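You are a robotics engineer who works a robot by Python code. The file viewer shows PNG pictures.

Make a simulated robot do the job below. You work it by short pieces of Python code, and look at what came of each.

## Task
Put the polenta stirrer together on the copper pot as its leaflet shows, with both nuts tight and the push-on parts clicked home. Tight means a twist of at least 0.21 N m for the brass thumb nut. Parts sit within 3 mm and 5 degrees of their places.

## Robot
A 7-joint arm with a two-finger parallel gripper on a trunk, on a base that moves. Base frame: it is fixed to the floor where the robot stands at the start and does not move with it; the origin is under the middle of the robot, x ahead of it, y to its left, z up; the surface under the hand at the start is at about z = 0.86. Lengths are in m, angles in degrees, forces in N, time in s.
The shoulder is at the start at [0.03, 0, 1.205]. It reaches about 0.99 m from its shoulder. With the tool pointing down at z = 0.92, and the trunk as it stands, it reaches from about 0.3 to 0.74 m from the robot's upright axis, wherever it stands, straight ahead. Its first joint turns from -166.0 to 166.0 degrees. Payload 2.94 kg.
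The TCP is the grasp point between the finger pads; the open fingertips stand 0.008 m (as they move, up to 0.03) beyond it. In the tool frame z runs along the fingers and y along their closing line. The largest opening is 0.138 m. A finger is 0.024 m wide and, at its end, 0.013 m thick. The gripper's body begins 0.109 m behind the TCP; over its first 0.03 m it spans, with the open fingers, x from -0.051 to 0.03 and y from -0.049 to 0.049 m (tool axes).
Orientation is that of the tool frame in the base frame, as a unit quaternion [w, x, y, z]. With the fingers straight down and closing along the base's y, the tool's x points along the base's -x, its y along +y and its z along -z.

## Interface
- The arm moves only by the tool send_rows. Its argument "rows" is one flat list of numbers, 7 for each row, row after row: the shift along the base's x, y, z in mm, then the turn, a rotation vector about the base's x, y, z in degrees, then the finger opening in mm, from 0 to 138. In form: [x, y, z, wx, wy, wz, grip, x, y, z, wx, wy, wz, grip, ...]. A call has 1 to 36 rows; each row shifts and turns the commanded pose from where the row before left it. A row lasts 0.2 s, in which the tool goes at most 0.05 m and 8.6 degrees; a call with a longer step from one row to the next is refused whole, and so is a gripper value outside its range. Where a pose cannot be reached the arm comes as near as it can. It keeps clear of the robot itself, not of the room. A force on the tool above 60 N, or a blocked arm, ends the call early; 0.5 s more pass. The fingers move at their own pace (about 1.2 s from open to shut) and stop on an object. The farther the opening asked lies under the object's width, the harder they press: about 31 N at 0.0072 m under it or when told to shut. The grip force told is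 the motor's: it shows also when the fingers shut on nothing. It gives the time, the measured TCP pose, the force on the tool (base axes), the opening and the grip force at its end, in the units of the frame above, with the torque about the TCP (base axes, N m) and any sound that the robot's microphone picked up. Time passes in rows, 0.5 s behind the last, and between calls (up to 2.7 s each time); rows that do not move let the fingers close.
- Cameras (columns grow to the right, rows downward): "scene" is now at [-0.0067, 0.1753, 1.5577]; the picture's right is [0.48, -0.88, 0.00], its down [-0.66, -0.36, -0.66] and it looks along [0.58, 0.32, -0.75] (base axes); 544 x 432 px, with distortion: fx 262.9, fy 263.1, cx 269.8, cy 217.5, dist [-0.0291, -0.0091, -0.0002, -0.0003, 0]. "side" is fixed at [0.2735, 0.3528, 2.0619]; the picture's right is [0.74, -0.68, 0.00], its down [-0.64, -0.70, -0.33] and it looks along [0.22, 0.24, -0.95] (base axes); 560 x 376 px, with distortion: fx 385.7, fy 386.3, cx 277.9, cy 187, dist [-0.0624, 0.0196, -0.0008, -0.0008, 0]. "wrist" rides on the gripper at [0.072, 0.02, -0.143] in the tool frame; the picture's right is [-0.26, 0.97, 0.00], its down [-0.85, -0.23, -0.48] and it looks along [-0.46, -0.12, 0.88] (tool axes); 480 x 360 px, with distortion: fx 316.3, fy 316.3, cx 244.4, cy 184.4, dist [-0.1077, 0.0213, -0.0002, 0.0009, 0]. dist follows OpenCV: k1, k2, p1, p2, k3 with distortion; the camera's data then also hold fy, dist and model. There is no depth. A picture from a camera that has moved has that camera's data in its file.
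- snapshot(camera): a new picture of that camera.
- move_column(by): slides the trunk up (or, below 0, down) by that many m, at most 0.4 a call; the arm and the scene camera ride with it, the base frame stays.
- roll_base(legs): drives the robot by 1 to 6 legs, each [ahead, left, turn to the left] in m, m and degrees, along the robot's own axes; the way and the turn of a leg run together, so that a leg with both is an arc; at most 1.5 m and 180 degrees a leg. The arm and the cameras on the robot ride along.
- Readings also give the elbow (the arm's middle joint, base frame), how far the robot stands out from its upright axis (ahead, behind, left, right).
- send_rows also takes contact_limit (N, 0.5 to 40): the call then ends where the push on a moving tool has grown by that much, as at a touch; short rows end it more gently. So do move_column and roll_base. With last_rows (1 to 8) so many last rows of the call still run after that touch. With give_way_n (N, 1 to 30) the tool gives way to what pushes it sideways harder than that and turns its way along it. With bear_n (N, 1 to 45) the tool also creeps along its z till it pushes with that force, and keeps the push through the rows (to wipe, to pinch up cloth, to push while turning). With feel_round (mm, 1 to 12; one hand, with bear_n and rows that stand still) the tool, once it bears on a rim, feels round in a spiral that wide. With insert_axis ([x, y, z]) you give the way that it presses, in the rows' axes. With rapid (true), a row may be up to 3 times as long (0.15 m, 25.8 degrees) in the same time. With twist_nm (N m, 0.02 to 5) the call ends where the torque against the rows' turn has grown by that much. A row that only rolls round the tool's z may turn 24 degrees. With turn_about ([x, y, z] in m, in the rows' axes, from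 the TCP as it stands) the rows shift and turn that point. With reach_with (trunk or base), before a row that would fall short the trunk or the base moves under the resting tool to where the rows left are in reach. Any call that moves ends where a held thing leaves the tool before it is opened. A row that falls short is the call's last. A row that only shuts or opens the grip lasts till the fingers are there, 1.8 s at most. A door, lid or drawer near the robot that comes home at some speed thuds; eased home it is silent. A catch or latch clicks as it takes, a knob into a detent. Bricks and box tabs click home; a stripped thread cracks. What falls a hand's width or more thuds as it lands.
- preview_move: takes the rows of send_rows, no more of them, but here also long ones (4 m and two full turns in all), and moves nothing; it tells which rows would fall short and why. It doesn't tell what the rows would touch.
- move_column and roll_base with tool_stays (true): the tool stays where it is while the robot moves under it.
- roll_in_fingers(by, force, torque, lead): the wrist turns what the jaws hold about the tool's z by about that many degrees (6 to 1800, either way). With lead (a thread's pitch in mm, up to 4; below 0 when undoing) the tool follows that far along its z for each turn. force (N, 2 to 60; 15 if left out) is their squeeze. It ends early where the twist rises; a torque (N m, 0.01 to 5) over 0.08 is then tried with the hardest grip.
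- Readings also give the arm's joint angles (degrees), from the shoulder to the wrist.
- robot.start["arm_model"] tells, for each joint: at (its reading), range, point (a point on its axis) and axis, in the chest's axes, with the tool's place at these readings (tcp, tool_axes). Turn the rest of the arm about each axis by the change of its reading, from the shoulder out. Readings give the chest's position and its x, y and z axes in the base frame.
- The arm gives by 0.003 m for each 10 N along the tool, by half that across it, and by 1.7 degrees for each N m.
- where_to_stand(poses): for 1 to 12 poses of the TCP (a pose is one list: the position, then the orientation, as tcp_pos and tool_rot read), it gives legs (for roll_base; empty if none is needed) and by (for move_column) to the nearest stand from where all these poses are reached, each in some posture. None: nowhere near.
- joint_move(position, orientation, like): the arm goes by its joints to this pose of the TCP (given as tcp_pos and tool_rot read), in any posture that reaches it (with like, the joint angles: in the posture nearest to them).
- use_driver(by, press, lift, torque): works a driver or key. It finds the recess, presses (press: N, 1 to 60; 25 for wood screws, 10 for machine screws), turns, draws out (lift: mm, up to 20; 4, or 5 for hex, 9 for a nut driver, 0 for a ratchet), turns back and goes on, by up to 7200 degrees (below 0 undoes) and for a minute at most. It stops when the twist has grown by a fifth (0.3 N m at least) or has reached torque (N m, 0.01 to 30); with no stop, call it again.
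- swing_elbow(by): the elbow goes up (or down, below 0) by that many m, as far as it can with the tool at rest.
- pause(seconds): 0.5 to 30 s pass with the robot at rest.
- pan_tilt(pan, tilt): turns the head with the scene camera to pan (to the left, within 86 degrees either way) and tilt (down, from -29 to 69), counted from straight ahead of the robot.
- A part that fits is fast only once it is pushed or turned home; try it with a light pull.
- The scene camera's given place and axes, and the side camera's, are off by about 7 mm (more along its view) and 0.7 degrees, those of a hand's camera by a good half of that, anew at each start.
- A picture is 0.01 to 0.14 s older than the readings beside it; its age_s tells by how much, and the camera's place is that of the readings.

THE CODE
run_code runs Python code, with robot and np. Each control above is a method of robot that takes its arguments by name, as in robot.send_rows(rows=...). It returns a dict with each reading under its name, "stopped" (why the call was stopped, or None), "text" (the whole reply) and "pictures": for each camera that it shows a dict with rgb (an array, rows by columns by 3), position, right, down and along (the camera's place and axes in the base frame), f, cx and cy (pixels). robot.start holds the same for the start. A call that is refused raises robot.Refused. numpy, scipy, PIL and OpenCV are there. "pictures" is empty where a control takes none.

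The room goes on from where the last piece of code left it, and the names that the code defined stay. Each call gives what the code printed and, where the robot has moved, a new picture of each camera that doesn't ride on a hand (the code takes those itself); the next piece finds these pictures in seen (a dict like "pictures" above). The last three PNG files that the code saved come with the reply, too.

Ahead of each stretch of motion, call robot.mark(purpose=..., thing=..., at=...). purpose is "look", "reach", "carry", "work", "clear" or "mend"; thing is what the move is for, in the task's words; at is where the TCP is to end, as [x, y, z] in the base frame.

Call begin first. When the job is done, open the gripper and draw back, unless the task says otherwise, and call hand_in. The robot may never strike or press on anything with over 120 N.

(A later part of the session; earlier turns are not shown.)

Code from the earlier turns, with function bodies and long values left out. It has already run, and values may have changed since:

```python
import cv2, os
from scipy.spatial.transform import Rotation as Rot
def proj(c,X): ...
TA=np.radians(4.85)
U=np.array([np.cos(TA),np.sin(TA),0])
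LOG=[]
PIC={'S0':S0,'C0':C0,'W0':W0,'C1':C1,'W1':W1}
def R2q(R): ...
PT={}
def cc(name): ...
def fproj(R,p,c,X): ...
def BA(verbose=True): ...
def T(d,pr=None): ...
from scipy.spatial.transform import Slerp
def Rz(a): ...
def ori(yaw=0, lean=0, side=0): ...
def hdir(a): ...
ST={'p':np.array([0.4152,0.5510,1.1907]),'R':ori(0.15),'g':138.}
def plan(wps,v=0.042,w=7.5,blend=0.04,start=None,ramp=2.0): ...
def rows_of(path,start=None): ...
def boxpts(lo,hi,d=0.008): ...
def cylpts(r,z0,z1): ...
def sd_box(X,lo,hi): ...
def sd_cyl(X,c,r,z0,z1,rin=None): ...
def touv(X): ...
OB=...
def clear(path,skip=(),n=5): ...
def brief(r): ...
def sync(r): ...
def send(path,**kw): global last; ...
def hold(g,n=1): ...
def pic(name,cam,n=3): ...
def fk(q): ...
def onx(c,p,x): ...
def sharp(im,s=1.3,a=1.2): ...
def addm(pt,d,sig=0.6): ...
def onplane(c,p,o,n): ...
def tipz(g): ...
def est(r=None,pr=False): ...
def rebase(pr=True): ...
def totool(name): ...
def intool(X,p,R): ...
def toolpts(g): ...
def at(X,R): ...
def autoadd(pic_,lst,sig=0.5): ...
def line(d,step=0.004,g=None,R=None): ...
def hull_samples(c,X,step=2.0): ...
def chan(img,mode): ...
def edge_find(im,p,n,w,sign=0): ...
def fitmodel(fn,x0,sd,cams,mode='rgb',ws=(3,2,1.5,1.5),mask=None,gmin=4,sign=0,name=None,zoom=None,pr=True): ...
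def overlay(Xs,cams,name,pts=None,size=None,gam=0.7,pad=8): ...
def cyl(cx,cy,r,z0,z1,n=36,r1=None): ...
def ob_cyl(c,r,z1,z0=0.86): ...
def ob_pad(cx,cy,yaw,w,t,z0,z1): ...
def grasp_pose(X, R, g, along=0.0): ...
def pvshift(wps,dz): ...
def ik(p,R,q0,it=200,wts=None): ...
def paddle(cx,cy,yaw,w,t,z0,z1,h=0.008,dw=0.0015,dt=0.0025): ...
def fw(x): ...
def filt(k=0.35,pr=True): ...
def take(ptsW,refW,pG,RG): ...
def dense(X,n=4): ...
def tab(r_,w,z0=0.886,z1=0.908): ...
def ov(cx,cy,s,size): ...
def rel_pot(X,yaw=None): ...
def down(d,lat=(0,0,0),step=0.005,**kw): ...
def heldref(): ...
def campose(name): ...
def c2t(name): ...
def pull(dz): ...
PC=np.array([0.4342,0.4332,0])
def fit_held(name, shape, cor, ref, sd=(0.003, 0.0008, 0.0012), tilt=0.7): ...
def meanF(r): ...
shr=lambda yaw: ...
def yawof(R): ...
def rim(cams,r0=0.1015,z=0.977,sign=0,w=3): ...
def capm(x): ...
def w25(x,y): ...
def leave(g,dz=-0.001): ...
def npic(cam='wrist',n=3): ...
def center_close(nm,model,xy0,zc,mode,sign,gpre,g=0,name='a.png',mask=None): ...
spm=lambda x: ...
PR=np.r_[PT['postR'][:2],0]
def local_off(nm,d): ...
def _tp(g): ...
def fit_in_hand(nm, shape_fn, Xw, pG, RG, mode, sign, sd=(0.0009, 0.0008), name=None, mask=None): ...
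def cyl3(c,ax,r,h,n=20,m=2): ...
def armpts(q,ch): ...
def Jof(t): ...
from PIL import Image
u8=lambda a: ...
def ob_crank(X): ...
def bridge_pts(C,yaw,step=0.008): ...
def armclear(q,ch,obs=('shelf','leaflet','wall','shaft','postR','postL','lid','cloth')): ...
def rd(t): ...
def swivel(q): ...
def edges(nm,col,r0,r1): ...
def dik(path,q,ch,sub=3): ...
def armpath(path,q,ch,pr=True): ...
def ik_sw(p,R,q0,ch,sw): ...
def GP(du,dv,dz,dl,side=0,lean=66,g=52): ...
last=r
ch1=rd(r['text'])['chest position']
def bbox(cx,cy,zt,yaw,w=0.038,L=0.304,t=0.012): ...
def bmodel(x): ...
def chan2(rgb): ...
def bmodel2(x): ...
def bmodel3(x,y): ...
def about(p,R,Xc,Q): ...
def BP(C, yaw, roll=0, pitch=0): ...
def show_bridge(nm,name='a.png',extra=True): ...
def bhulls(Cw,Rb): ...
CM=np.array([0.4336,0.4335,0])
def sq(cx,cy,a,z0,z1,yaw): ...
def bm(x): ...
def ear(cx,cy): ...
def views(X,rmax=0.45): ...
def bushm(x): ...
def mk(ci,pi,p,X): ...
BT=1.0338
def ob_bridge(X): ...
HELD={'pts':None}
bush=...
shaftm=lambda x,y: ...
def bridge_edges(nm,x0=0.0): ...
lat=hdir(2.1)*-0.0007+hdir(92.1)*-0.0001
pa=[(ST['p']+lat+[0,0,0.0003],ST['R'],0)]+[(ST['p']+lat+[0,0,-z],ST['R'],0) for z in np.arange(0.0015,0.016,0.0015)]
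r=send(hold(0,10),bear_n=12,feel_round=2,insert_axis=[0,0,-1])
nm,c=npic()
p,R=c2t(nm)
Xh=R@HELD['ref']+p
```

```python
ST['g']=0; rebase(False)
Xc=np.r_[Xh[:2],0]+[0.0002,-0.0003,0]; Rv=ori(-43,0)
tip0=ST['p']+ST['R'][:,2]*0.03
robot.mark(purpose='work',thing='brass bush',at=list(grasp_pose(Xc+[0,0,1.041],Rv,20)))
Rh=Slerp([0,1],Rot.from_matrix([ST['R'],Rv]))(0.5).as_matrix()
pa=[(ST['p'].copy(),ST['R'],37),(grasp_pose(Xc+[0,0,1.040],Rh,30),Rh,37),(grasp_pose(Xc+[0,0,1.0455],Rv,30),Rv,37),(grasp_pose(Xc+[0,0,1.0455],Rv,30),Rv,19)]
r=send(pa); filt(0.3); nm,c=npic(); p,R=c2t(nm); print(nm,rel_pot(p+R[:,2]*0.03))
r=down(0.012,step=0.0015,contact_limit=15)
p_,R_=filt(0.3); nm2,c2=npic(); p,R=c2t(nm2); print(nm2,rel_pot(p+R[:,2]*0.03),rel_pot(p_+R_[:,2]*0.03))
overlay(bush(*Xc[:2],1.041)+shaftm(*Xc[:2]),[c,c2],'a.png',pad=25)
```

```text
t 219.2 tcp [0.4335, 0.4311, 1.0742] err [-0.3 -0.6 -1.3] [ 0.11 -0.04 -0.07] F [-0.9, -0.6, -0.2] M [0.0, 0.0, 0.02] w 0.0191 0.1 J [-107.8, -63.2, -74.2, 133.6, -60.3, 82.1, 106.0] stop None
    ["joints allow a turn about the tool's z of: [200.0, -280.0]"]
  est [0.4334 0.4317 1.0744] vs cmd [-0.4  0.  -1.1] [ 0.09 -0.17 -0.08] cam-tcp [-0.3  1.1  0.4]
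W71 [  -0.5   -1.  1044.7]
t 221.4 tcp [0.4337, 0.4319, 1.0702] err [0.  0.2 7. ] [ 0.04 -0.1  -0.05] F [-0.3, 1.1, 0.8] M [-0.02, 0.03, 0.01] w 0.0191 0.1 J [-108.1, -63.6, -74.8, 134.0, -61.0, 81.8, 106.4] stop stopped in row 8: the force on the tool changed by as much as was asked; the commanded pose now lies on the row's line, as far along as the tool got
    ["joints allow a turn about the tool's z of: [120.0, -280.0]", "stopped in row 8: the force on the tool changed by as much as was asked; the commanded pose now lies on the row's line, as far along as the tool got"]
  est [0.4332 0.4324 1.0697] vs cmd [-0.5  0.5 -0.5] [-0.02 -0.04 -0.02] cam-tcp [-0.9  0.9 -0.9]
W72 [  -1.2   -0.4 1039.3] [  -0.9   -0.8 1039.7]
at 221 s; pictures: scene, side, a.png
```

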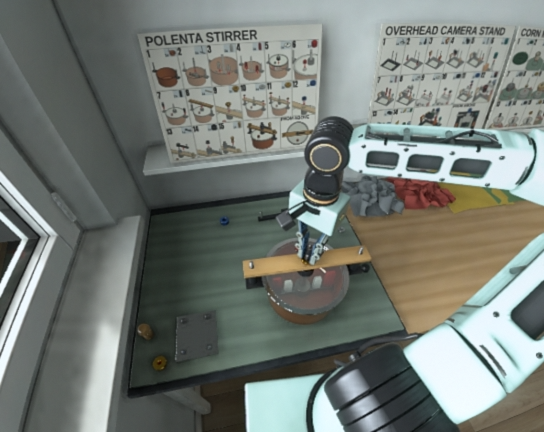

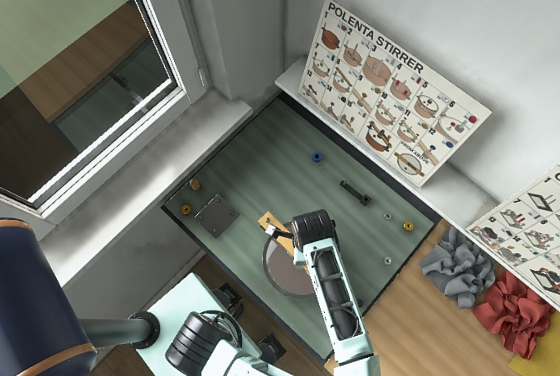

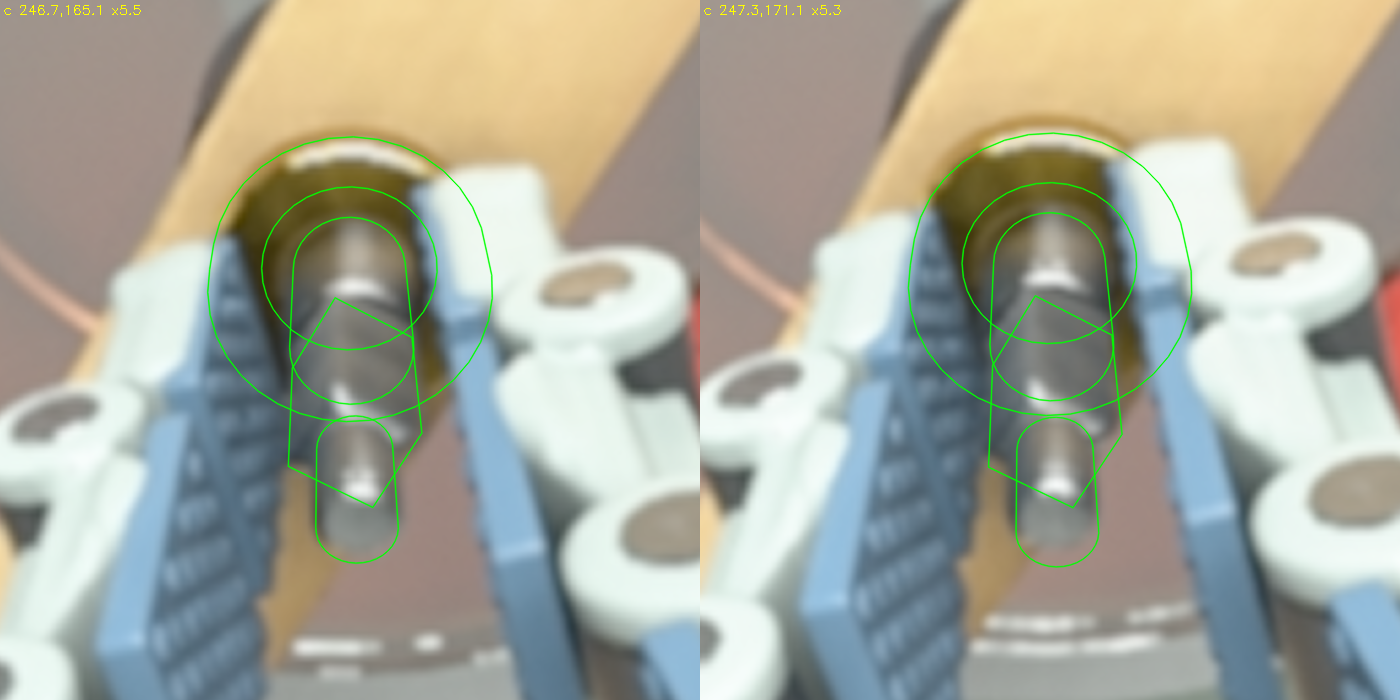

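```python
print(views(PT['wash1'],0.34)); print(views(PT['wash2'],0.34))
def washm(x,y,ro=0.012,zt=0.876,ri=0.005): return [cyl(x,y,ro,0.872,zt),cyl(x,y,ri,zt,zt)[:36]]
xw1=fitmodel(lambda x:washm(*x),[*PT['wash1'][:2],0.012,0.876,0.005],[.002,.002,.001,.002,.001],[cc(k) for k in('W36','W37')],'rgb',name='a.png',zoom=600,gmin=2)
qn=np.array(last['joint angles'])
ST['g']=19; pS=ST['p']+[0,0,0.095]
qS=dik([(ST['p']+[0,0,z],ST['R'],0) for z in np.linspace(0,0.095,8)],qn,ch1)[-1][0]; print(qS)
for pe,ye in(([0.56,0.30,1.16],-10),([0.60,0.27,1.12],0),([0.62,0.26,1.08],0)):
    qE,e=ik(np.array(pe)-ch1,ori(ye),[15,25,0,100,0,55,-10])
    tr=[fk(qS+(qE-qS)*t) for t in np.linspace(0,1,21)]; pth=[(P+ch1,R,30) for P,R,_,_ in tr]
    print(np.round(qE),[np.round(p,2).tolist() for p,_,_ in pth[::2]],[round(np.degrees(np.arccos(-R[2,2]))) for _,R,_ in pth[::2]],clear(pth,n=3))
```

```text
[('W36', [165.0, 46.0], np.float64(0.192), 73), ('W37', [171.0, 47.0], np.float64(0.193), 74)]
[('W30', [387.0, 25.0], np.float64(0.212), 46), ('W36', [346.0, 164.0], np.float64(0.232), 51), ('W37', [349.0, 164.0], np.float64(0.235), 51)]
fit [0.6372, 0.256, 0.0123, 0.8718, 0.0048] n 185 mad px 0.62
[-105.9352  -59.4446  -62.5388  124.8552  -49.9714   91.8992  102.2295]
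code131:10: RuntimeWarning: invalid value encountered in arccos
  print(np.round(qE),[np.round(p,2).tolist() for p,_,_ in pth[::2]],[round(np.degrees(np.arccos(-R[2,2]))) for _,R,_ in pth[::2]],clear(pth,n=3))
Traceback (most recent call last):
  File "code131", line 10, in <module>
    print(np.round(qE),[np.round(p,2).tolist() for p,_,_ in pth[::2]],[round(np.degrees(np.arccos(-R[2,2]))) for _,R,_ in pth[::2]],clear(pth,n=3))
                                                                       ~~~~~^^^^^^^^^^^^^^^^^^^^^^^^^^^^^^^^
ValueError: cannot convert float NaN to integer
at 221 s; pictures: a.png
```

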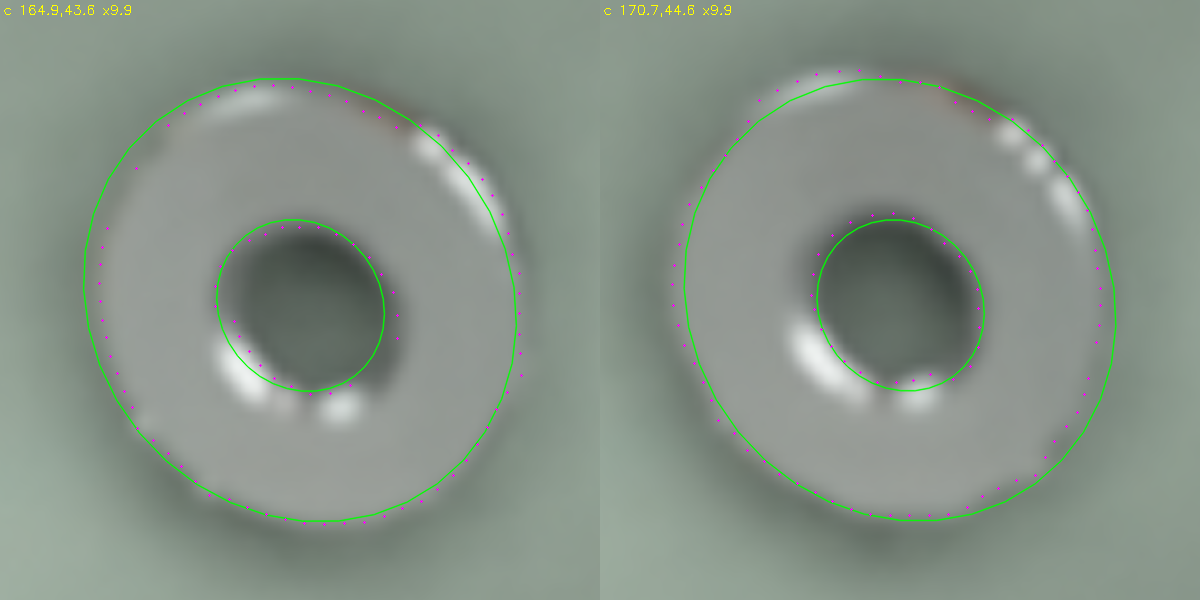

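```python
tilt=lambda R:round(np.degrees(np.arccos(np.clip(-R[2,2],-1,1))))
for pe,ye in(([0.56,0.30,1.16],-10),([0.60,0.27,1.12],0),([0.62,0.26,1.08],0)):
    qE,e=ik(np.array(pe)-ch1,ori(ye),[15,25,0,100,0,55,-10])
    tr=[fk(qS+(qE-qS)*t) for t in np.linspace(0,1,21)]; pth=[(P+ch1,R,30) for P,R,_,_ in tr]
    print(np.round(qE),[np.round(p,2).tolist() for p,_,_ in pth[::2]],[tilt(R) for _,R,_ in pth[::2]],clear(pth,n=3))
overlay(washm(*PT['wash2'][:2]),[cc('W30'),cc('W36'),cc('W37')],'a.png',pad=6,size=520)
```

```text
[15. 15. -1. 99.  0. 66. -6.] [[0.43, 0.43, 1.17], [0.43, 0.41, 1.21], [0.43, 0.39, 1.25], [0.43, 0.38, 1.28], [0.44, 0.38, 1.3], [0.45, 0.38, 1.3], [0.47, 0.38, 1.3], [0.49, 0.37, 1.28], [0.52, 0.35, 1.24], [0.54, 0.33, 1.2], [0.56, 0.3, 1.16]] [0, 5, 9, 12, 15, 16, 15, 14, 10, 6, 0] [('shaft', 30.2, 'held', 0), ('bridge', 88.8, 'held', 0), ('lid', 110.1, 'held', 0)]
[ 18.  24.   0.  93.  -0.  63. -18.] [[0.43, 0.43, 1.17], [0.44, 0.4, 1.22], [0.44, 0.39, 1.26], [0.44, 0.38, 1.29], [0.45, 0.38, 1.31], [0.47, 0.38, 1.31], [0.5, 0.38, 1.3], [0.53, 0.36, 1.27], [0.56, 0.34, 1.23], [0.58, 0.31, 1.18], [0.6, 0.27, 1.12]] [0, 6, 10, 14, 17, 18, 18, 16, 12, 7, 0] [('shaft', 30.2, 'held', 0), ('bridge', 88.8, 'held', 0), ('lid', 110.1, 'held', 0)]
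[ 19.  30.   1.  91.  -0.  59. -18.] [[0.43, 0.43, 1.17], [0.44, 0.41, 1.22], [0.44, 0.39, 1.26], [0.45, 0.39, 1.29], [0.47, 0.39, 1.31], [0.49, 0.39, 1.31], [0.52, 0.38, 1.29], [0.56, 0.36, 1.25], [0.59, 0.34, 1.2], [0.61, 0.3, 1.14], [0.62, 0.26, 1.08]] [0, 6, 11, 15, 18, 20, 19, 17, 13, 7, 0] [('shaft', 30.2, 'held', 0), ('bridge', 88.8, 'held', 0), ('shelf', 101.5, 'body', 20)]
at 221 s; pictures: a.png
```

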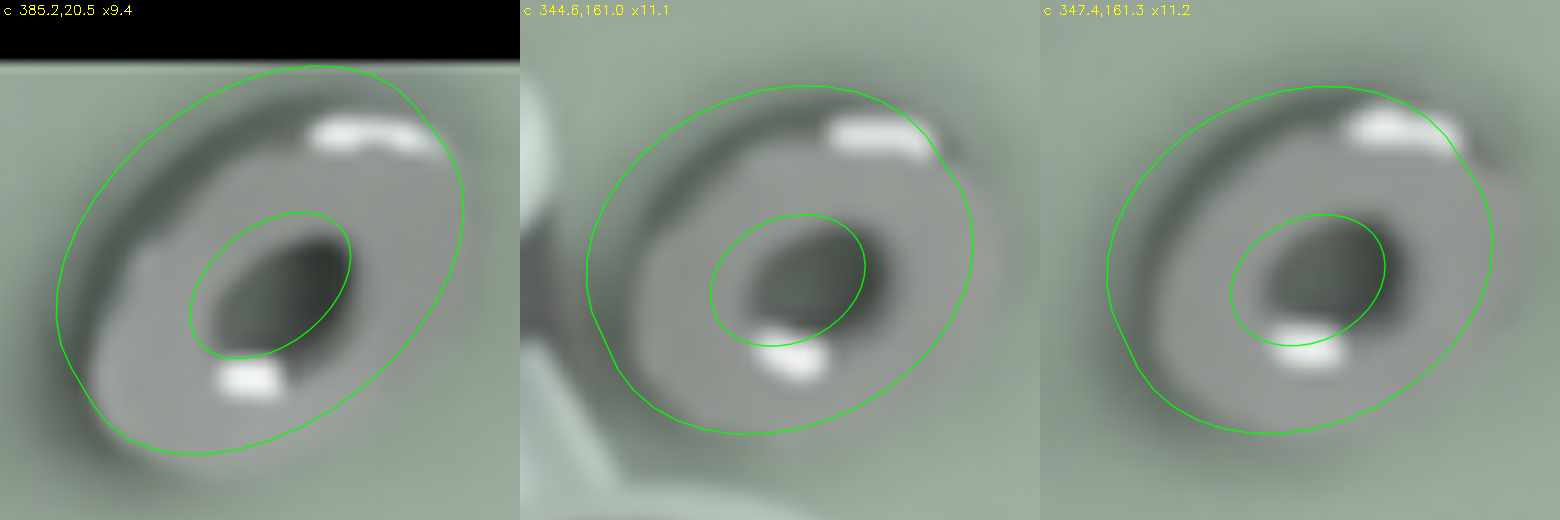

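```python
HELD={'pts':None}; del OB['bush']; OB['bushS']=ob_cyl(CM,0.016,1.0405,1.03)
ST['g']=19; rebase(False)
robot.mark(purpose='clear',thing='brass bush',at=list(ST['p']+[0,0,0.085]))
r=send(plan([(ST['p']+[0,0,0.085],ST['R'],40)],ramp=1.5))
def R2q(R):
    q=Rot.from_matrix(R).as_quat(); return [float(q[3]),float(q[0]),float(q[1]),float(q[2])]
pe=np.array([0.615,0.265,1.095]); qE,e=ik(pe-ch1,ori(0),[15,25,0,100,0,55,-10])
robot.mark(purpose='reach',thing='first washer',at=[0.6375,0.2561,0.903])
try:
    r=robot.joint_move(position=list(map(float,pe)),orientation=R2q(ori(0)),like=list(map(float,qE))); last=r; LOG.append(r['text'])
    ST['p'],ST['R']=pe.copy(),ori(0); brief(r); print(r['text'][-300:])
except robot.Refused as e: print('refused',e)
```

```text
t 222.7 tcp [0.4357, 0.4322, 1.1537] err [ 2.5 -0.2 -1. ] [ 0.15 -0.25 -0.08] F [0.0, 0.3, -0.2] M [-0.01, -0.01, 0.01] w 0.0399 0.1 J [-106.3, -59.9, -63.6, 126.2, -51.1, 90.4, 102.8] stop None
    ["joints allow a turn about the tool's z of: [110.0, -290.0]"]
t 227.6 tcp [0.6146, 0.2646, 1.0945] err [-0.4 -0.4 -0.5] [-0.23 -0.11  0.  ] F [-0.5, 0.0, 1.3] M [0.04, 0.02, 0.0] w 0.0399 0.1 J [17.4, 27.8, -0.4, 91.5, 0.1, 60.6, -18.1] stop None
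0.3068, 0.3673, 1.5048]
trunk travel left (down, up): [-0.426, 0.028]
robot x, y, heading: [0.0898, 0.43, -0.4]
stands out: [0.577, 0.283, 0.283, 0.283]
chest position: [0.0904, 0.4266, 1.2055]
chest axes: [[1.0, -0.0051, 0.0], [0.0051, 1.0, 0.0002], [0.0, -0.0002, 1.0]]
head pan, tilt: [-6.1, 48.0]
at 228 s; pictures: scene, side
```

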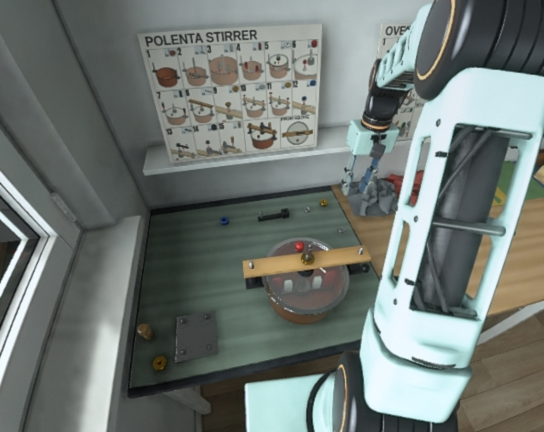

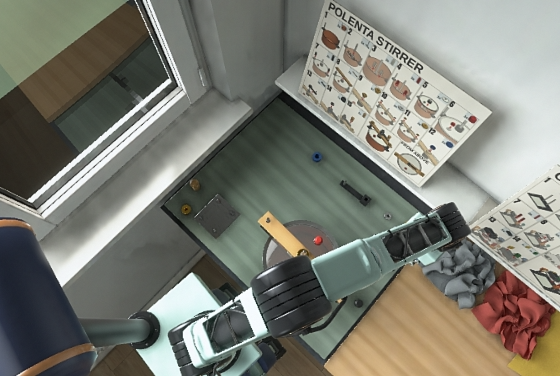

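```python
WT=0.8755
W1=np.array([0.6375,0.2561,0]); Rw=ori(0); pg=grasp_pose(W1+[0,0,0.8728],Rw,34)
path=plan([(pg+[0,0,0.06],Rw,36,0.03),(pg+[0,0,0.010],Rw,34,0,0.025)]); print(clear(path,n=4))
r=send(path+[path[-1]]); filt(0.3); nm,c=npic(); print(nm)
def wfit(c,x0,zt=WT,name='a.png',mask=None,th=0.0035):
    return fitmodel(lambda x:[cyl(x[0],x[1],0.012,zt-th,zt),cyl(x[0],x[1],0.0049,zt,zt)[:36]],x0[:2],[.003,.003],[c],'rgb',name=name,ws=(4,2,1.5),gmin=2,mask=mask)
xx=wfit(c,W1); p,R=c2t(nm); print((np.r_[xx,0.872]-(p+R[:,2]*0.03))*1e3)
```

```text
[('wash1', 6.8, 'fing', 7), ('mat', 10.8, 'fing', 7), ('cloth', 28.4, 'fing', 7), ('shelf', 59.2, 'body', 5)]
t 229.7 tcp [0.636, 0.2576, 0.9113] err [-1.5  1.5 -1.5] [-0.11 -0.11  0.  ] F [0.3, 0.1, 0.2] M [0.01, 0.02, -0.01] w 0.0345 0.0 J [17.7, 47.1, -0.3, 91.8, 0.3, 40.8, -18.4] stop None
    ["joints allow a turn about the tool's z of: [230.0, -190.0]"]
  est [0.6364 0.2572 0.912 ] vs cmd [-1.1  1.1 -0.8] [-0.08 -0.17 -0.02] cam-tcp [ 0.7 -0.7  1.4]
W73
fit [0.6382, 0.2548] n 85 mad px 0.38
[  1.268   -2.0927 -10.8024]
at 230 s; pictures: scene, side, a.png
```

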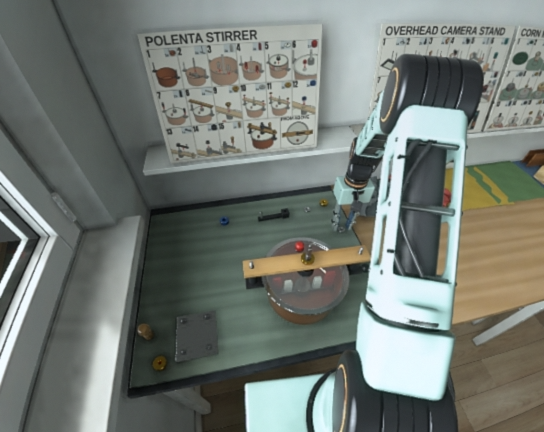

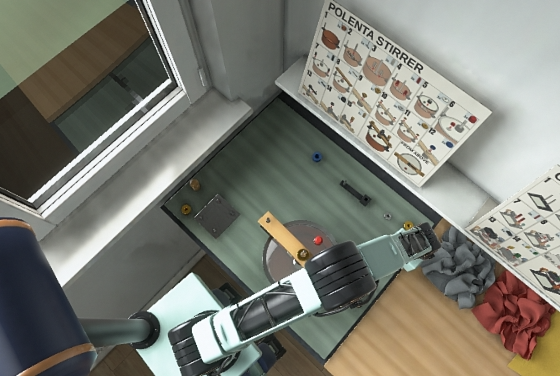

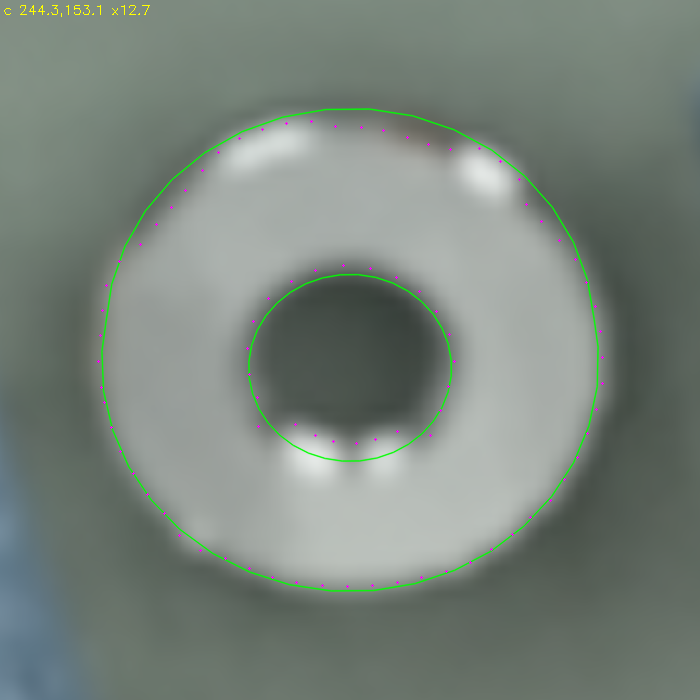

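```python
r=down(0.015,lat=[0.0011,-0.0018,0],step=0.0025,contact_limit=2.5)
p_,R_=filt(0.3); print('tip z at touch',(p_+R_[:,2]*0.03)[2]); nm,c=npic()
xx=wfit(c,np.r_[xx,0],th=0.002,name=None); p,R=c2t(nm); off=intool(np.r_[xx,WT],p,R)[0]; print(nm,off*1e3)
if r['stopped'] and abs(off[1])<0.003:
    q=ST['p']+R[:,1]*off[1]*0.8+[0,0,0.0004]
    r=send([(q,ST['R'],29),(q,ST['R'],0)]); pG,RG=filt(0.3); nm,c=npic(); p,R=c2t(nm)
    xx=wfit(c,R@(off*[1,0,1])+p,th=0.002,mask=lambda ci,pi,p_,X:abs(intool(X,p,R)[0][1])<0.0105); print(nm,intool(np.r_[xx,WT],p,R)*1e3)
```

```text
t 231.5 tcp [0.6381, 0.2556, 0.9022] err [-0.2  1.   4.6] [ 0.02 -0.06  0.01] F [0.0, -0.2, 1.5] M [0.04, -0.01, 0.01] w 0.0345 0.0 J [17.9, 48.6, -0.3, 91.0, 0.3, 40.3, -18.6] stop stopped in row 6: the force on the tool changed by as much as was asked; the commanded pose now lies on the row's line, as far along as the tool got
    ["joints allow a turn about the tool's z of: [230.0, -190.0]", "stopped in row 6: the force on the tool changed by as much as was asked; the commanded pose now lies on the row's line, as far along as the tool got"]
  est [0.6388 0.2547 0.9024] vs cmd [ 0.7 -0.9  0.2] [-0.04  0.   -0.03] cam-tcp [ 1.5 -1.7  0.4]
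tip z at touch 0.8723795587121645
fit [0.6388, 0.2548] n 89 mad px 0.29
W74 [ 0.8341  1.0962 27.0705]
t 232.4 tcp [0.6398, 0.2545, 0.9008] err [ 1.5 -1.7 -1.9] [ 0.01 -0.    0.01] F [-0.2, -0.4, -0.1] M [-0.01, -0.03, 0.0] w 0.0241 31.1 J [17.8, 48.5, -0.3, 91.0, 0.3, 40.2, -18.5] stop None
    ["joints allow a turn about the tool's z of: [230.0, -190.0]"]
  est [0.6393 0.2552 0.9016] vs cmd [ 1.  -1.1 -1.1] [-0.01  0.02  0.  ] cam-tcp [-1.   1.3  1.5]
fit [0.6381, 0.2556] n 69 mad px 0.26
W75 [[ 0.7225 -0.1351 26.8081]]
at 232 s; pictures: scene, side, a.png
```

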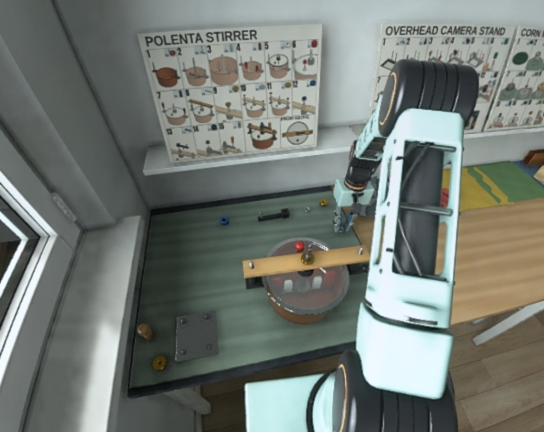

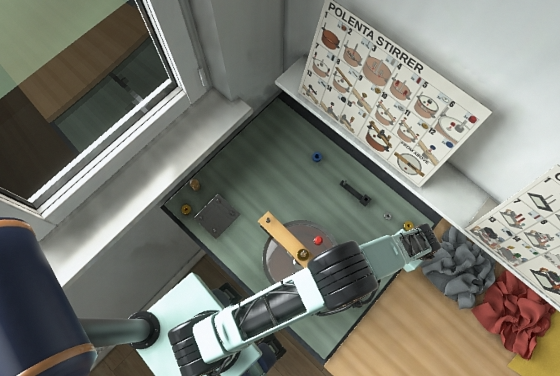

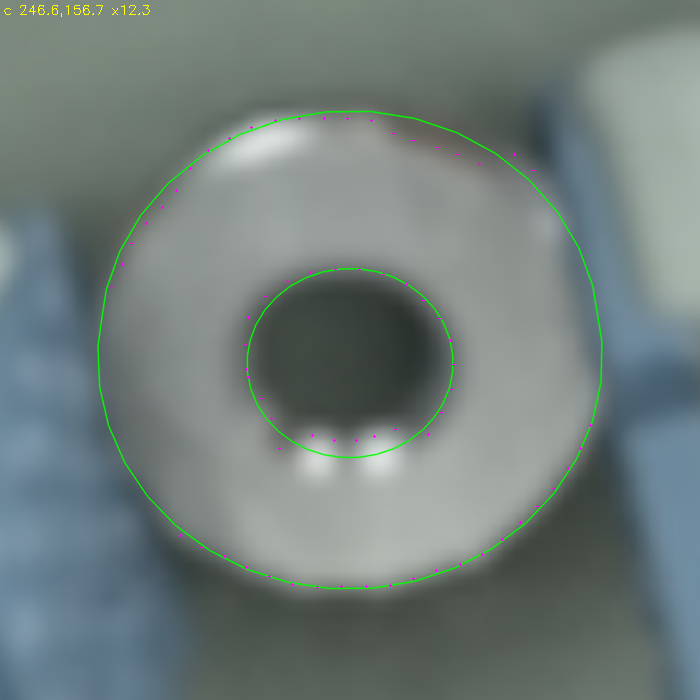

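```python
take(cyl(*xx,0.012,0.872,WT,24),np.r_[xx,WT],p,R); HELD['ref']=np.array([0.0007,-0.0001,0.0268]); del OB['wash1']
Rp=ST['R'].copy(); Xt=np.r_[PR[:2],1.072]
path=plan([(ST['p']+[0,0,0.05],Rp,0,0.04,0.035),(at(Xt+[0.092,0,0],Rp),Rp,0,0)]); print(clear(path,skip=('mat',),n=4))
robot.mark(purpose='carry',thing='first washer',at=list(at(np.r_[PR[:2],1.037],Rp)))
r=send(path)
r=robot.roll_base(legs=[[-0.09,0,0]]); last=r; LOG.append(r['text']); print(r['text'])
rebase(); ch1=rd(r['text'])['chest position']
nm,c=npic(); p,R=c2t(nm); Xh=R@HELD['ref']+p; print(nm,Xh-Xt)
PTOP=1.053
def postm(x,y): return [cyl(x,y,0.004,BT,PTOP),cyl(x,y,0.005,BT,BT)]
overlay([cyl(*Xh[:2],0.012,Xh[2]-0.002,Xh[2]),cyl(*Xh[:2],0.0049,Xh[2],Xh[2])]+postm(*PR[:2]),[c],'a.png',pad=25,size=900)
```

```text
[('cloth', 43.4, 'fing', 0), ('shelf', 59.1, 'body', 1), ('bridge', 68.9, 'held', 7), ('leaflet', 71.2, 'body', 1)]
t 234.5 tcp [0.531, 0.3007, 1.0985] err [-0.5 -0.9 -0.3] [0.02 0.22 0.01] F [0.5, 0.2, 0.5] M [0.03, 0.02, 0.04] w 0.0241 30.5 J [16.4, 14.8, -0.3, 110.5, 0.0, 54.8, -17.0] stop None
    ["joints allow a turn about the tool's z of: [200.0, -210.0]"]
clock: 235.8
tcp_pos: [0.4422, 0.3009, 1.0987]
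tool_rot: [0.0, 0.001, 1.0, -0.001]
force: [-1.4, 0.3, -0.3]
ft_torque: [-0.01, -0.06, 0.02]
grip_width: 0.0241
gripper_force: 30.8
joint angles: [16.4, 14.8, -0.3, 110.5, 0.0, 54.7, -16.9]
elbow: [0.1517, 0.39, 1.5449]
trunk travel left (down, up): [-0.426, 0.028]
robot x, y, heading: [-0.002, 0.4274, -0.3]
stands out: [0.493, 0.283, 0.283, 0.283]
chest position: [-0.0, 0.4271, 1.2034]
chest axes: [[1.0, -0.007, 0.0003], [0.007, 1.0, 0.0], [-0.0003, 0.0, 1.0]]
head pan, tilt: [-6.1, 48.0]
  est [0.442 0.301 1.098] vs cmd [-89.5  -0.6  -0.8] [-0.1   0.18 -0.11] cam-tcp [-0.3  0.2 -1.4]
W76 [ 0.0021 -0.0006 -0.0016]
at 236 s; pictures: scene, side, a.png
```

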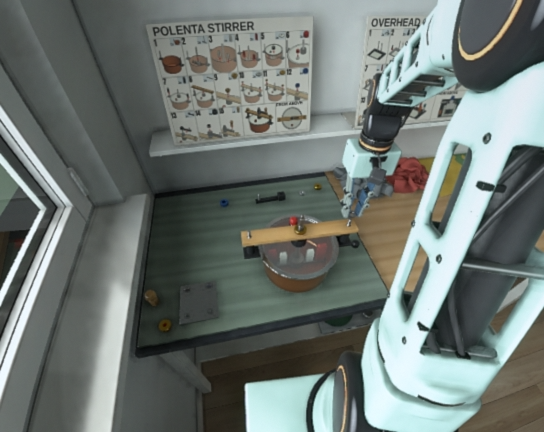

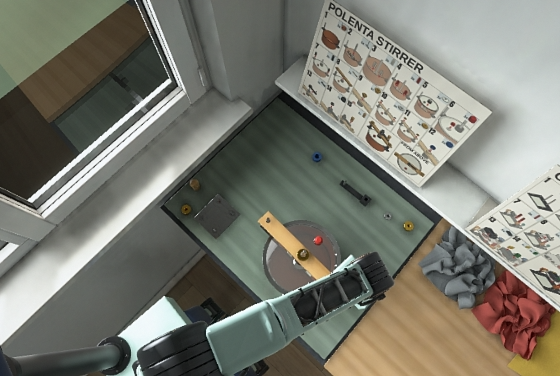

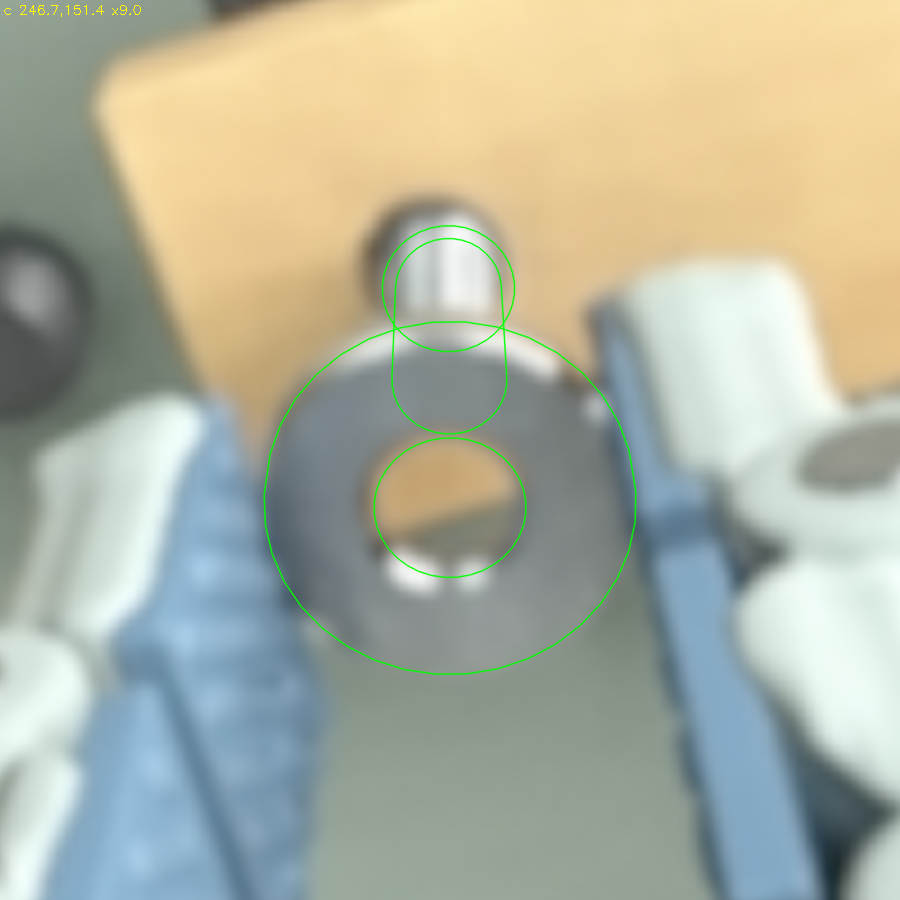

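```python
p_,R_=est(); Xa=R_@HELD['ref']+p_; d=np.r_[PR[:2],1.0595]-Xa; print(d)
r=send([(ST['p']+d*[1,1,0.4],ST['R'],0),(ST['p']+d*[1,1,0.8],ST['R'],0),(ST['p']+d,ST['R'],0)])
filt(0.3); nm,c=npic(); p,R=c2t(nm); Xh=R@HELD['ref']+p; print(nm,Xh-np.r_[PR[:2],0])
overlay([cyl(*Xh[:2],0.012,Xh[2]-0.002,Xh[2]),cyl(*Xh[:2],0.0049,Xh[2],Xh[2]),cyl(*PR[:2],0.004,PTOP,PTOP)]+postm(*PR[:2]),[c],'a.png',pad=12,size=900)
```

```text
[-0.0024  0.0007 -0.0117]
t 236.7 tcp [0.4378, 0.3008, 1.0869] err [-1.8 -0.8  0.6] [ 0.01  0.05 -0.  ] F [0.2, 0.0, -0.1] M [-0.02, 0.0, -0.01] w 0.0241 30.3 J [16.4, 15.3, -0.3, 111.9, 0.0, 52.8, -17.0] stop None
    ["joints allow a turn about the tool's z of: [200.0, -210.0]"]
  est [0.4379 0.301  1.0871] vs cmd [-1.7 -0.6  0.8] [ 0.01  0.03 -0.01] cam-tcp [0.2 0.5 0.3]
W77 [-0.0016 -0.0003  1.0604]
at 237 s; pictures: scene, side, a.png
```

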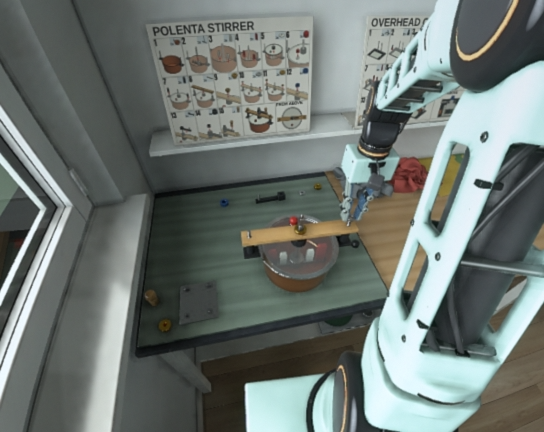

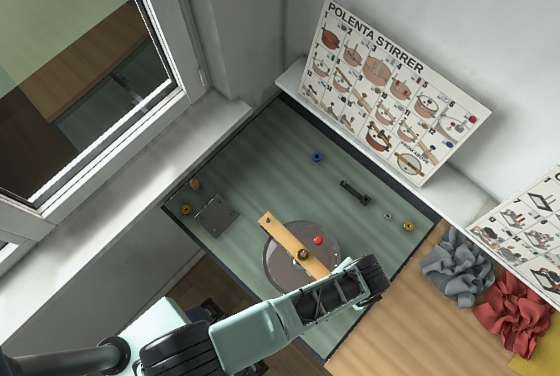

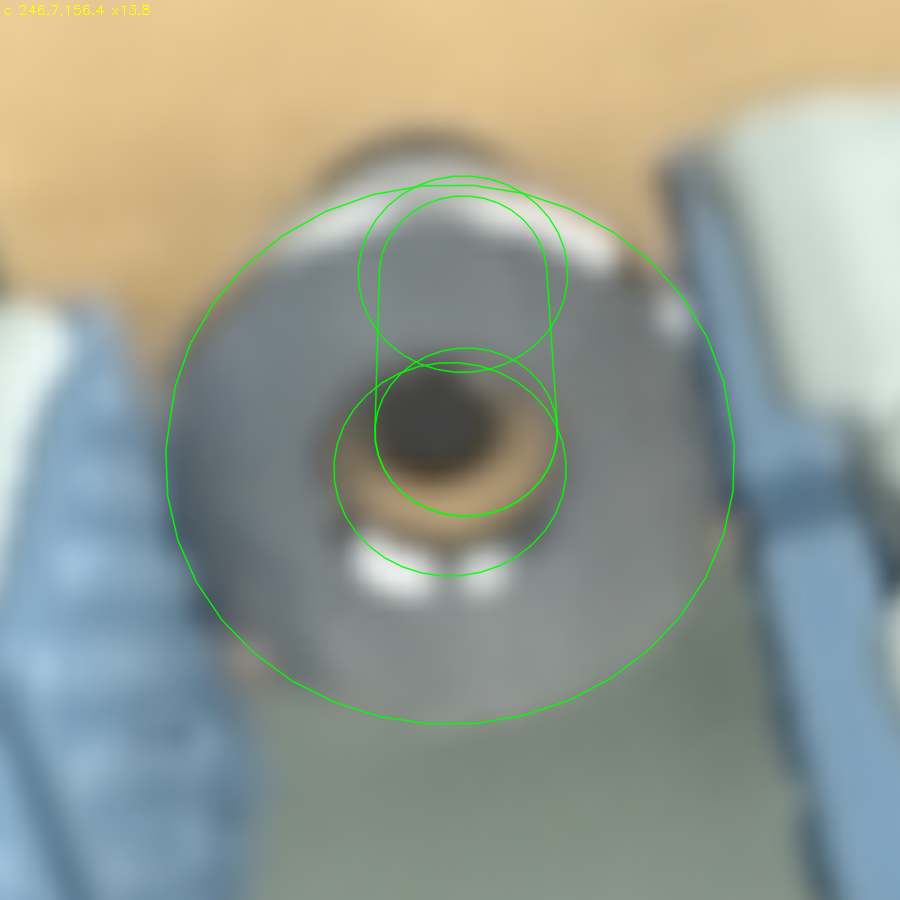

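```python
r=down(0.030,lat=[0.0007,-0.0005,0],step=0.003,contact_limit=3)
p_,R_=filt(0.3); nm,c=npic(); p,R=c2t(nm); Xh=R@HELD['ref']+p; print(nm,Xh-np.r_[PR[:2],0],'tip z',(p_+R_[:,2]*0.03)[2])
overlay([cyl(*Xh[:2],0.012,Xh[2]-0.002,Xh[2]),cyl(*Xh[:2],0.0049,Xh[2],Xh[2]),cyl(*PR[:2],0.004,PTOP,PTOP)],[c],'a.png',pad=12,size=900)
```

```text
t 238.0 tcp [0.4397, 0.3016, 1.0813] err [-0.1  0.6 24.8] [ 0.   -0.08  0.  ] F [0.6, -0.6, -0.1] M [0.01, -0.03, -0.02] w 0.0241 31.3 J [16.4, 15.9, -0.3, 112.2, 0.0, 51.9, -17.0] stop stopped in row 4: the force on the tool changed by as much as was asked; the commanded pose now lies on the row's line, as far along as the tool got
    ["joints allow a turn about the tool's z of: [240.0, -210.0]", "stopped in row 4: the force on the tool changed by as much as was asked; the commanded pose now lies on the row's line, as far along as the tool got"]
  est [0.4394 0.3013 1.0817] vs cmd [-0.3 -0.3  0.4] [ 0.    0.01 -0.04] cam-tcp [-0.7 -0.6  0.7]
W78 [-0.0006 -0.0006  1.0552] tip z 1.0516663045817887
at 238 s; pictures: scene, side, a.png
```

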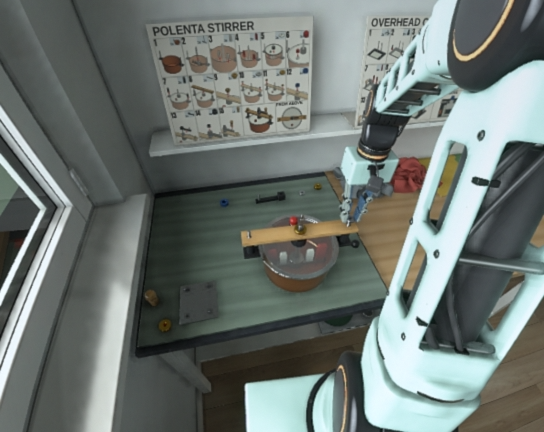

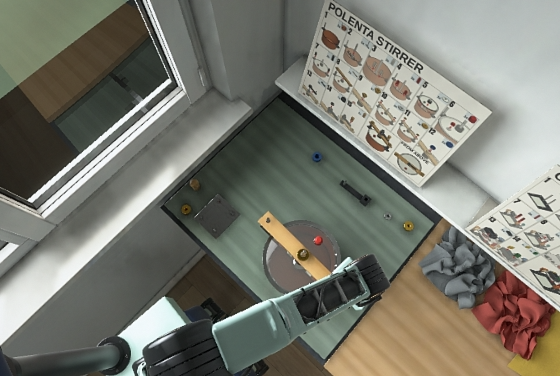

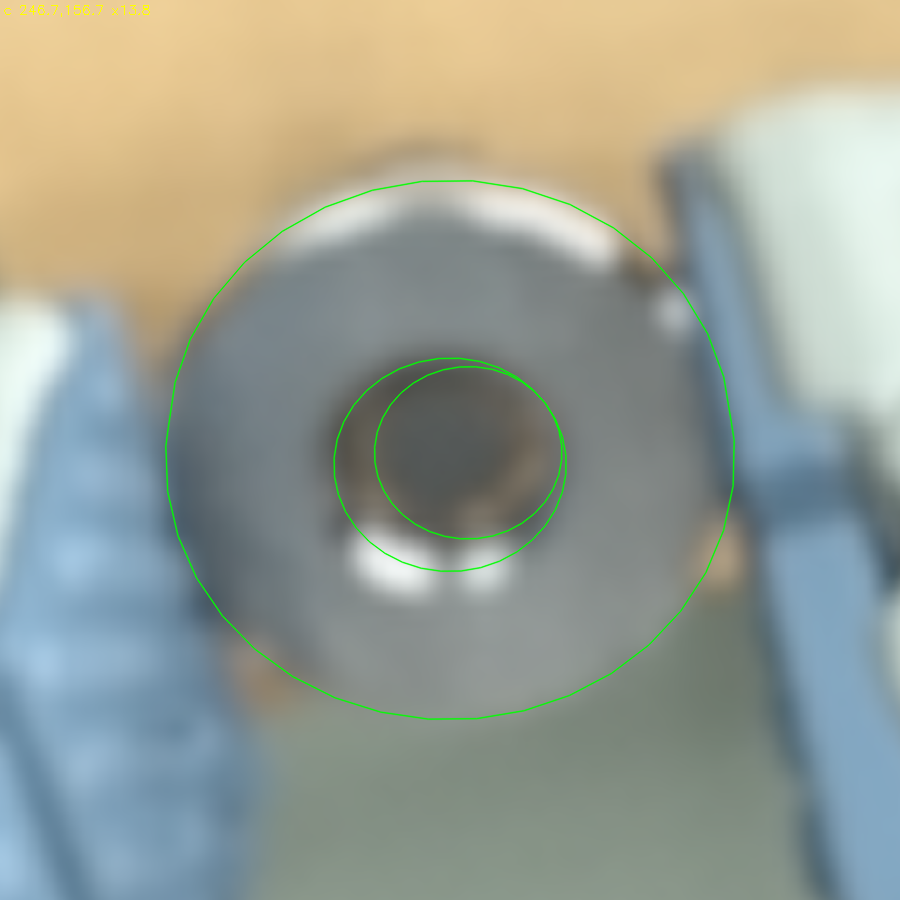

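```python
r=down(0.024,lat=[0.0006,-0.0005,0],step=0.0015,contact_limit=4)
p_,R_=filt(0.3); nm,c=npic(); p,R=c2t(nm); Xh=R@HELD['ref']+p; print(nm,Xh-np.r_[PR[:2],0],'tip z',(p_+R_[:,2]*0.03)[2])
overlay([cyl(*Xh[:2],0.012,Xh[2]-0.002,Xh[2]),cyl(*Xh[:2],0.0049,Xh[2],Xh[2]),cyl(*PR[:2],0.004,PTOP,PTOP)],[c],'a.png',pad=12,size=900)
```

```text
t 241.7 tcp [0.4404, 0.3006, 1.0613] err [ 0.2 -0.4  3.9] [-0.   -0.    0.01] F [-0.1, 0.2, 0.1] M [-0.01, -0.02, 0.03] w 0.0241 30.3 J [16.4, 17.9, -0.4, 113.2, 0.1, 49.0, -17.1] stop stopped in row 16: the force on the tool changed by as much as was asked; the commanded pose now lies on the row's line, as far along as the tool got
    ["joints allow a turn about the tool's z of: [240.0, -210.0]", "stopped in row 16: the force on the tool changed by as much as was asked; the commanded pose now lies on the row's line, as far along as the tool got"]
  est [0.4404 0.3006 1.0623] vs cmd [ 0. -0.  1.] [ 0.04  0.05 -0.06] cam-tcp [ 0.  -0.   2.1]
W79 [ 0.0006 -0.001   1.0365] tip z 1.0323307089279279
at 242 s; pictures: scene, side, a.png
```

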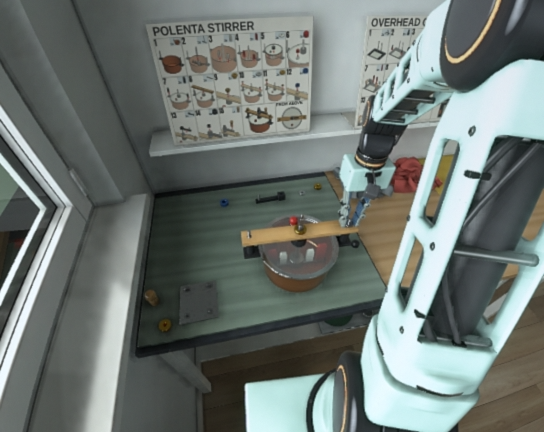

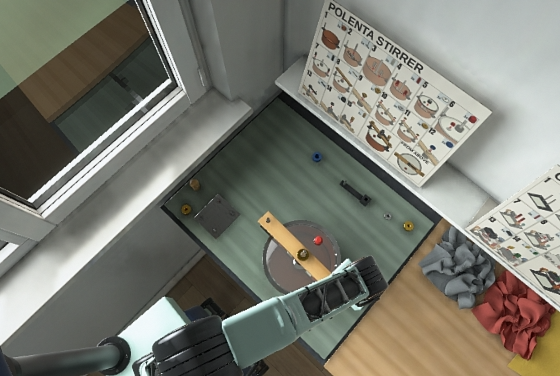

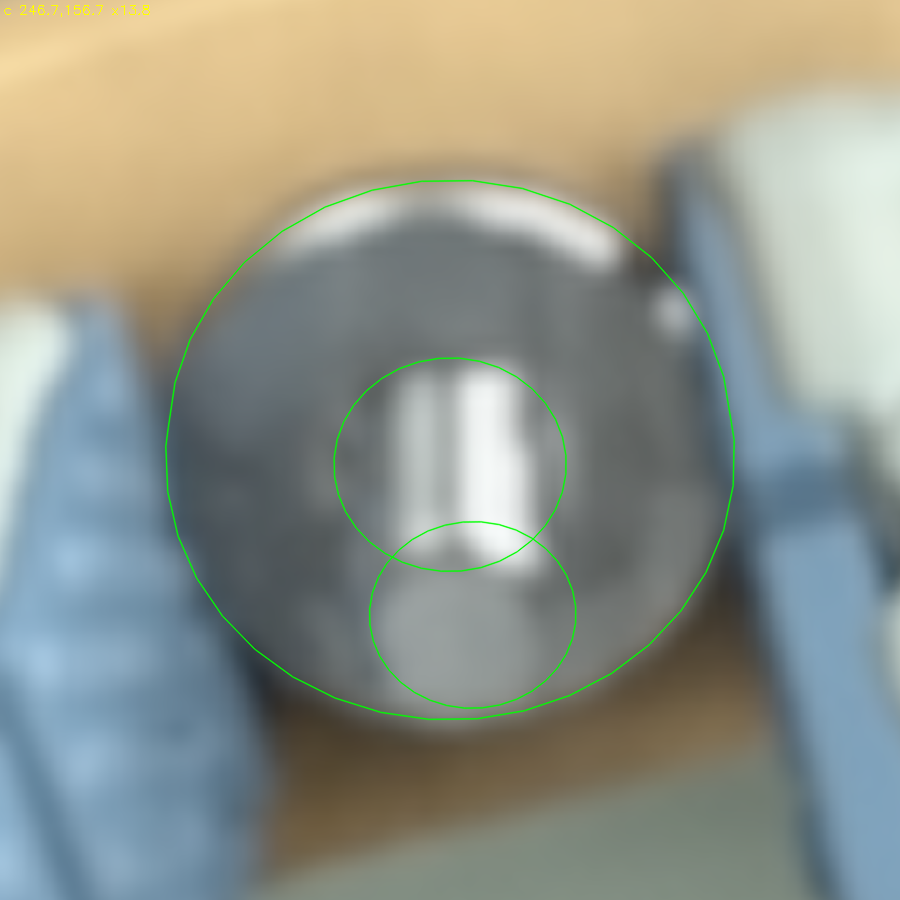

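```python
BT=1.0322; PTOP=1.0538; PR2=np.array([0.4395,0.3006,0])
HELD={'pts':None}; ST['g']=0; rebase(False)
p0,rel,s1=leave(33,0)
W2=np.array([0.7432,0.351,0]); Rw=ori(TA,14); Xf=W2+U*0.0085+[0,0,0.872+0.0029+0.0004]; pg=grasp_pose(Xf,Rw,34)
wps=[(p0+[0,0,0.035],ST['R'],34,0.015,0.03),(p0+[0.08,0.005,0.035],ori(2,4),34,0.05),(pg-U*0.05+[0,0,0.05],Rw,34,0.03),(pg+[0,0,0.008],Rw,34,0,0.02)]
path=plan(wps,start=s1); cl=clear(path,skip=('bridge',),n=6); print(len(path),cl); qn=np.array(last['joint angles']); armpath(path,qn,ch1); print(clear([(pg,Rw,34)]))
full=rel+path+[path[-1]]; pv=robot.preview_move(rows=rows_of(full+[(pg,Rw,34)]))['text']; print(pv[:300])
if cl[0][1]>4 and 'every row is in reach' in pv:
    robot.mark(purpose='clear',thing='first washer',at=list(p0+[0,0,0.035])); r=send(full[:4])
    if not r['stopped']:
        robot.mark(purpose='reach',thing='second washer',at=list(pg)); r=send(full[4:])
        filt(0.3); nm,c=npic(); xx=wfit(c,W2,th=0.002); p,R=c2t(nm); print(nm,(np.r_[xx,0.872]-(p+R[:,2]*0.03))*1e3)
```

```text
15 [('shelf', 3.2, 'body', 12), ('wash2', 4.6, 'fing', 14), ('mat', 8.4, 'fing', 14), ('postR', 11.2, 'fing', 0), ('nutR', 20.7, 'fing', 13), ('spR2', 20.8, 'fing', 0)]
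  arm [(('wjoint', 'shelf'), 44.0, 14), (('wjoint', 'leaflet'), 46.7, 14), (('fore', 'leaflet'), 101.8, 14), (('fore', 'shelf'), 107.4, 14)] maxerr 0.0 q [ 7. 64.  1. 58.  1. 44. -8.] sw -1
[('mat', 0.4, 'fing', 0), ('wash2', 3.8, 'fing', 0), ('shelf', 12.9, 'wrist', 0), ('nutR', 20.8, 'fing', 0), ('leaflet', 26.5, 'wrist', 0)]
every row is in reach
at 242 s; pictures: scene, side
```

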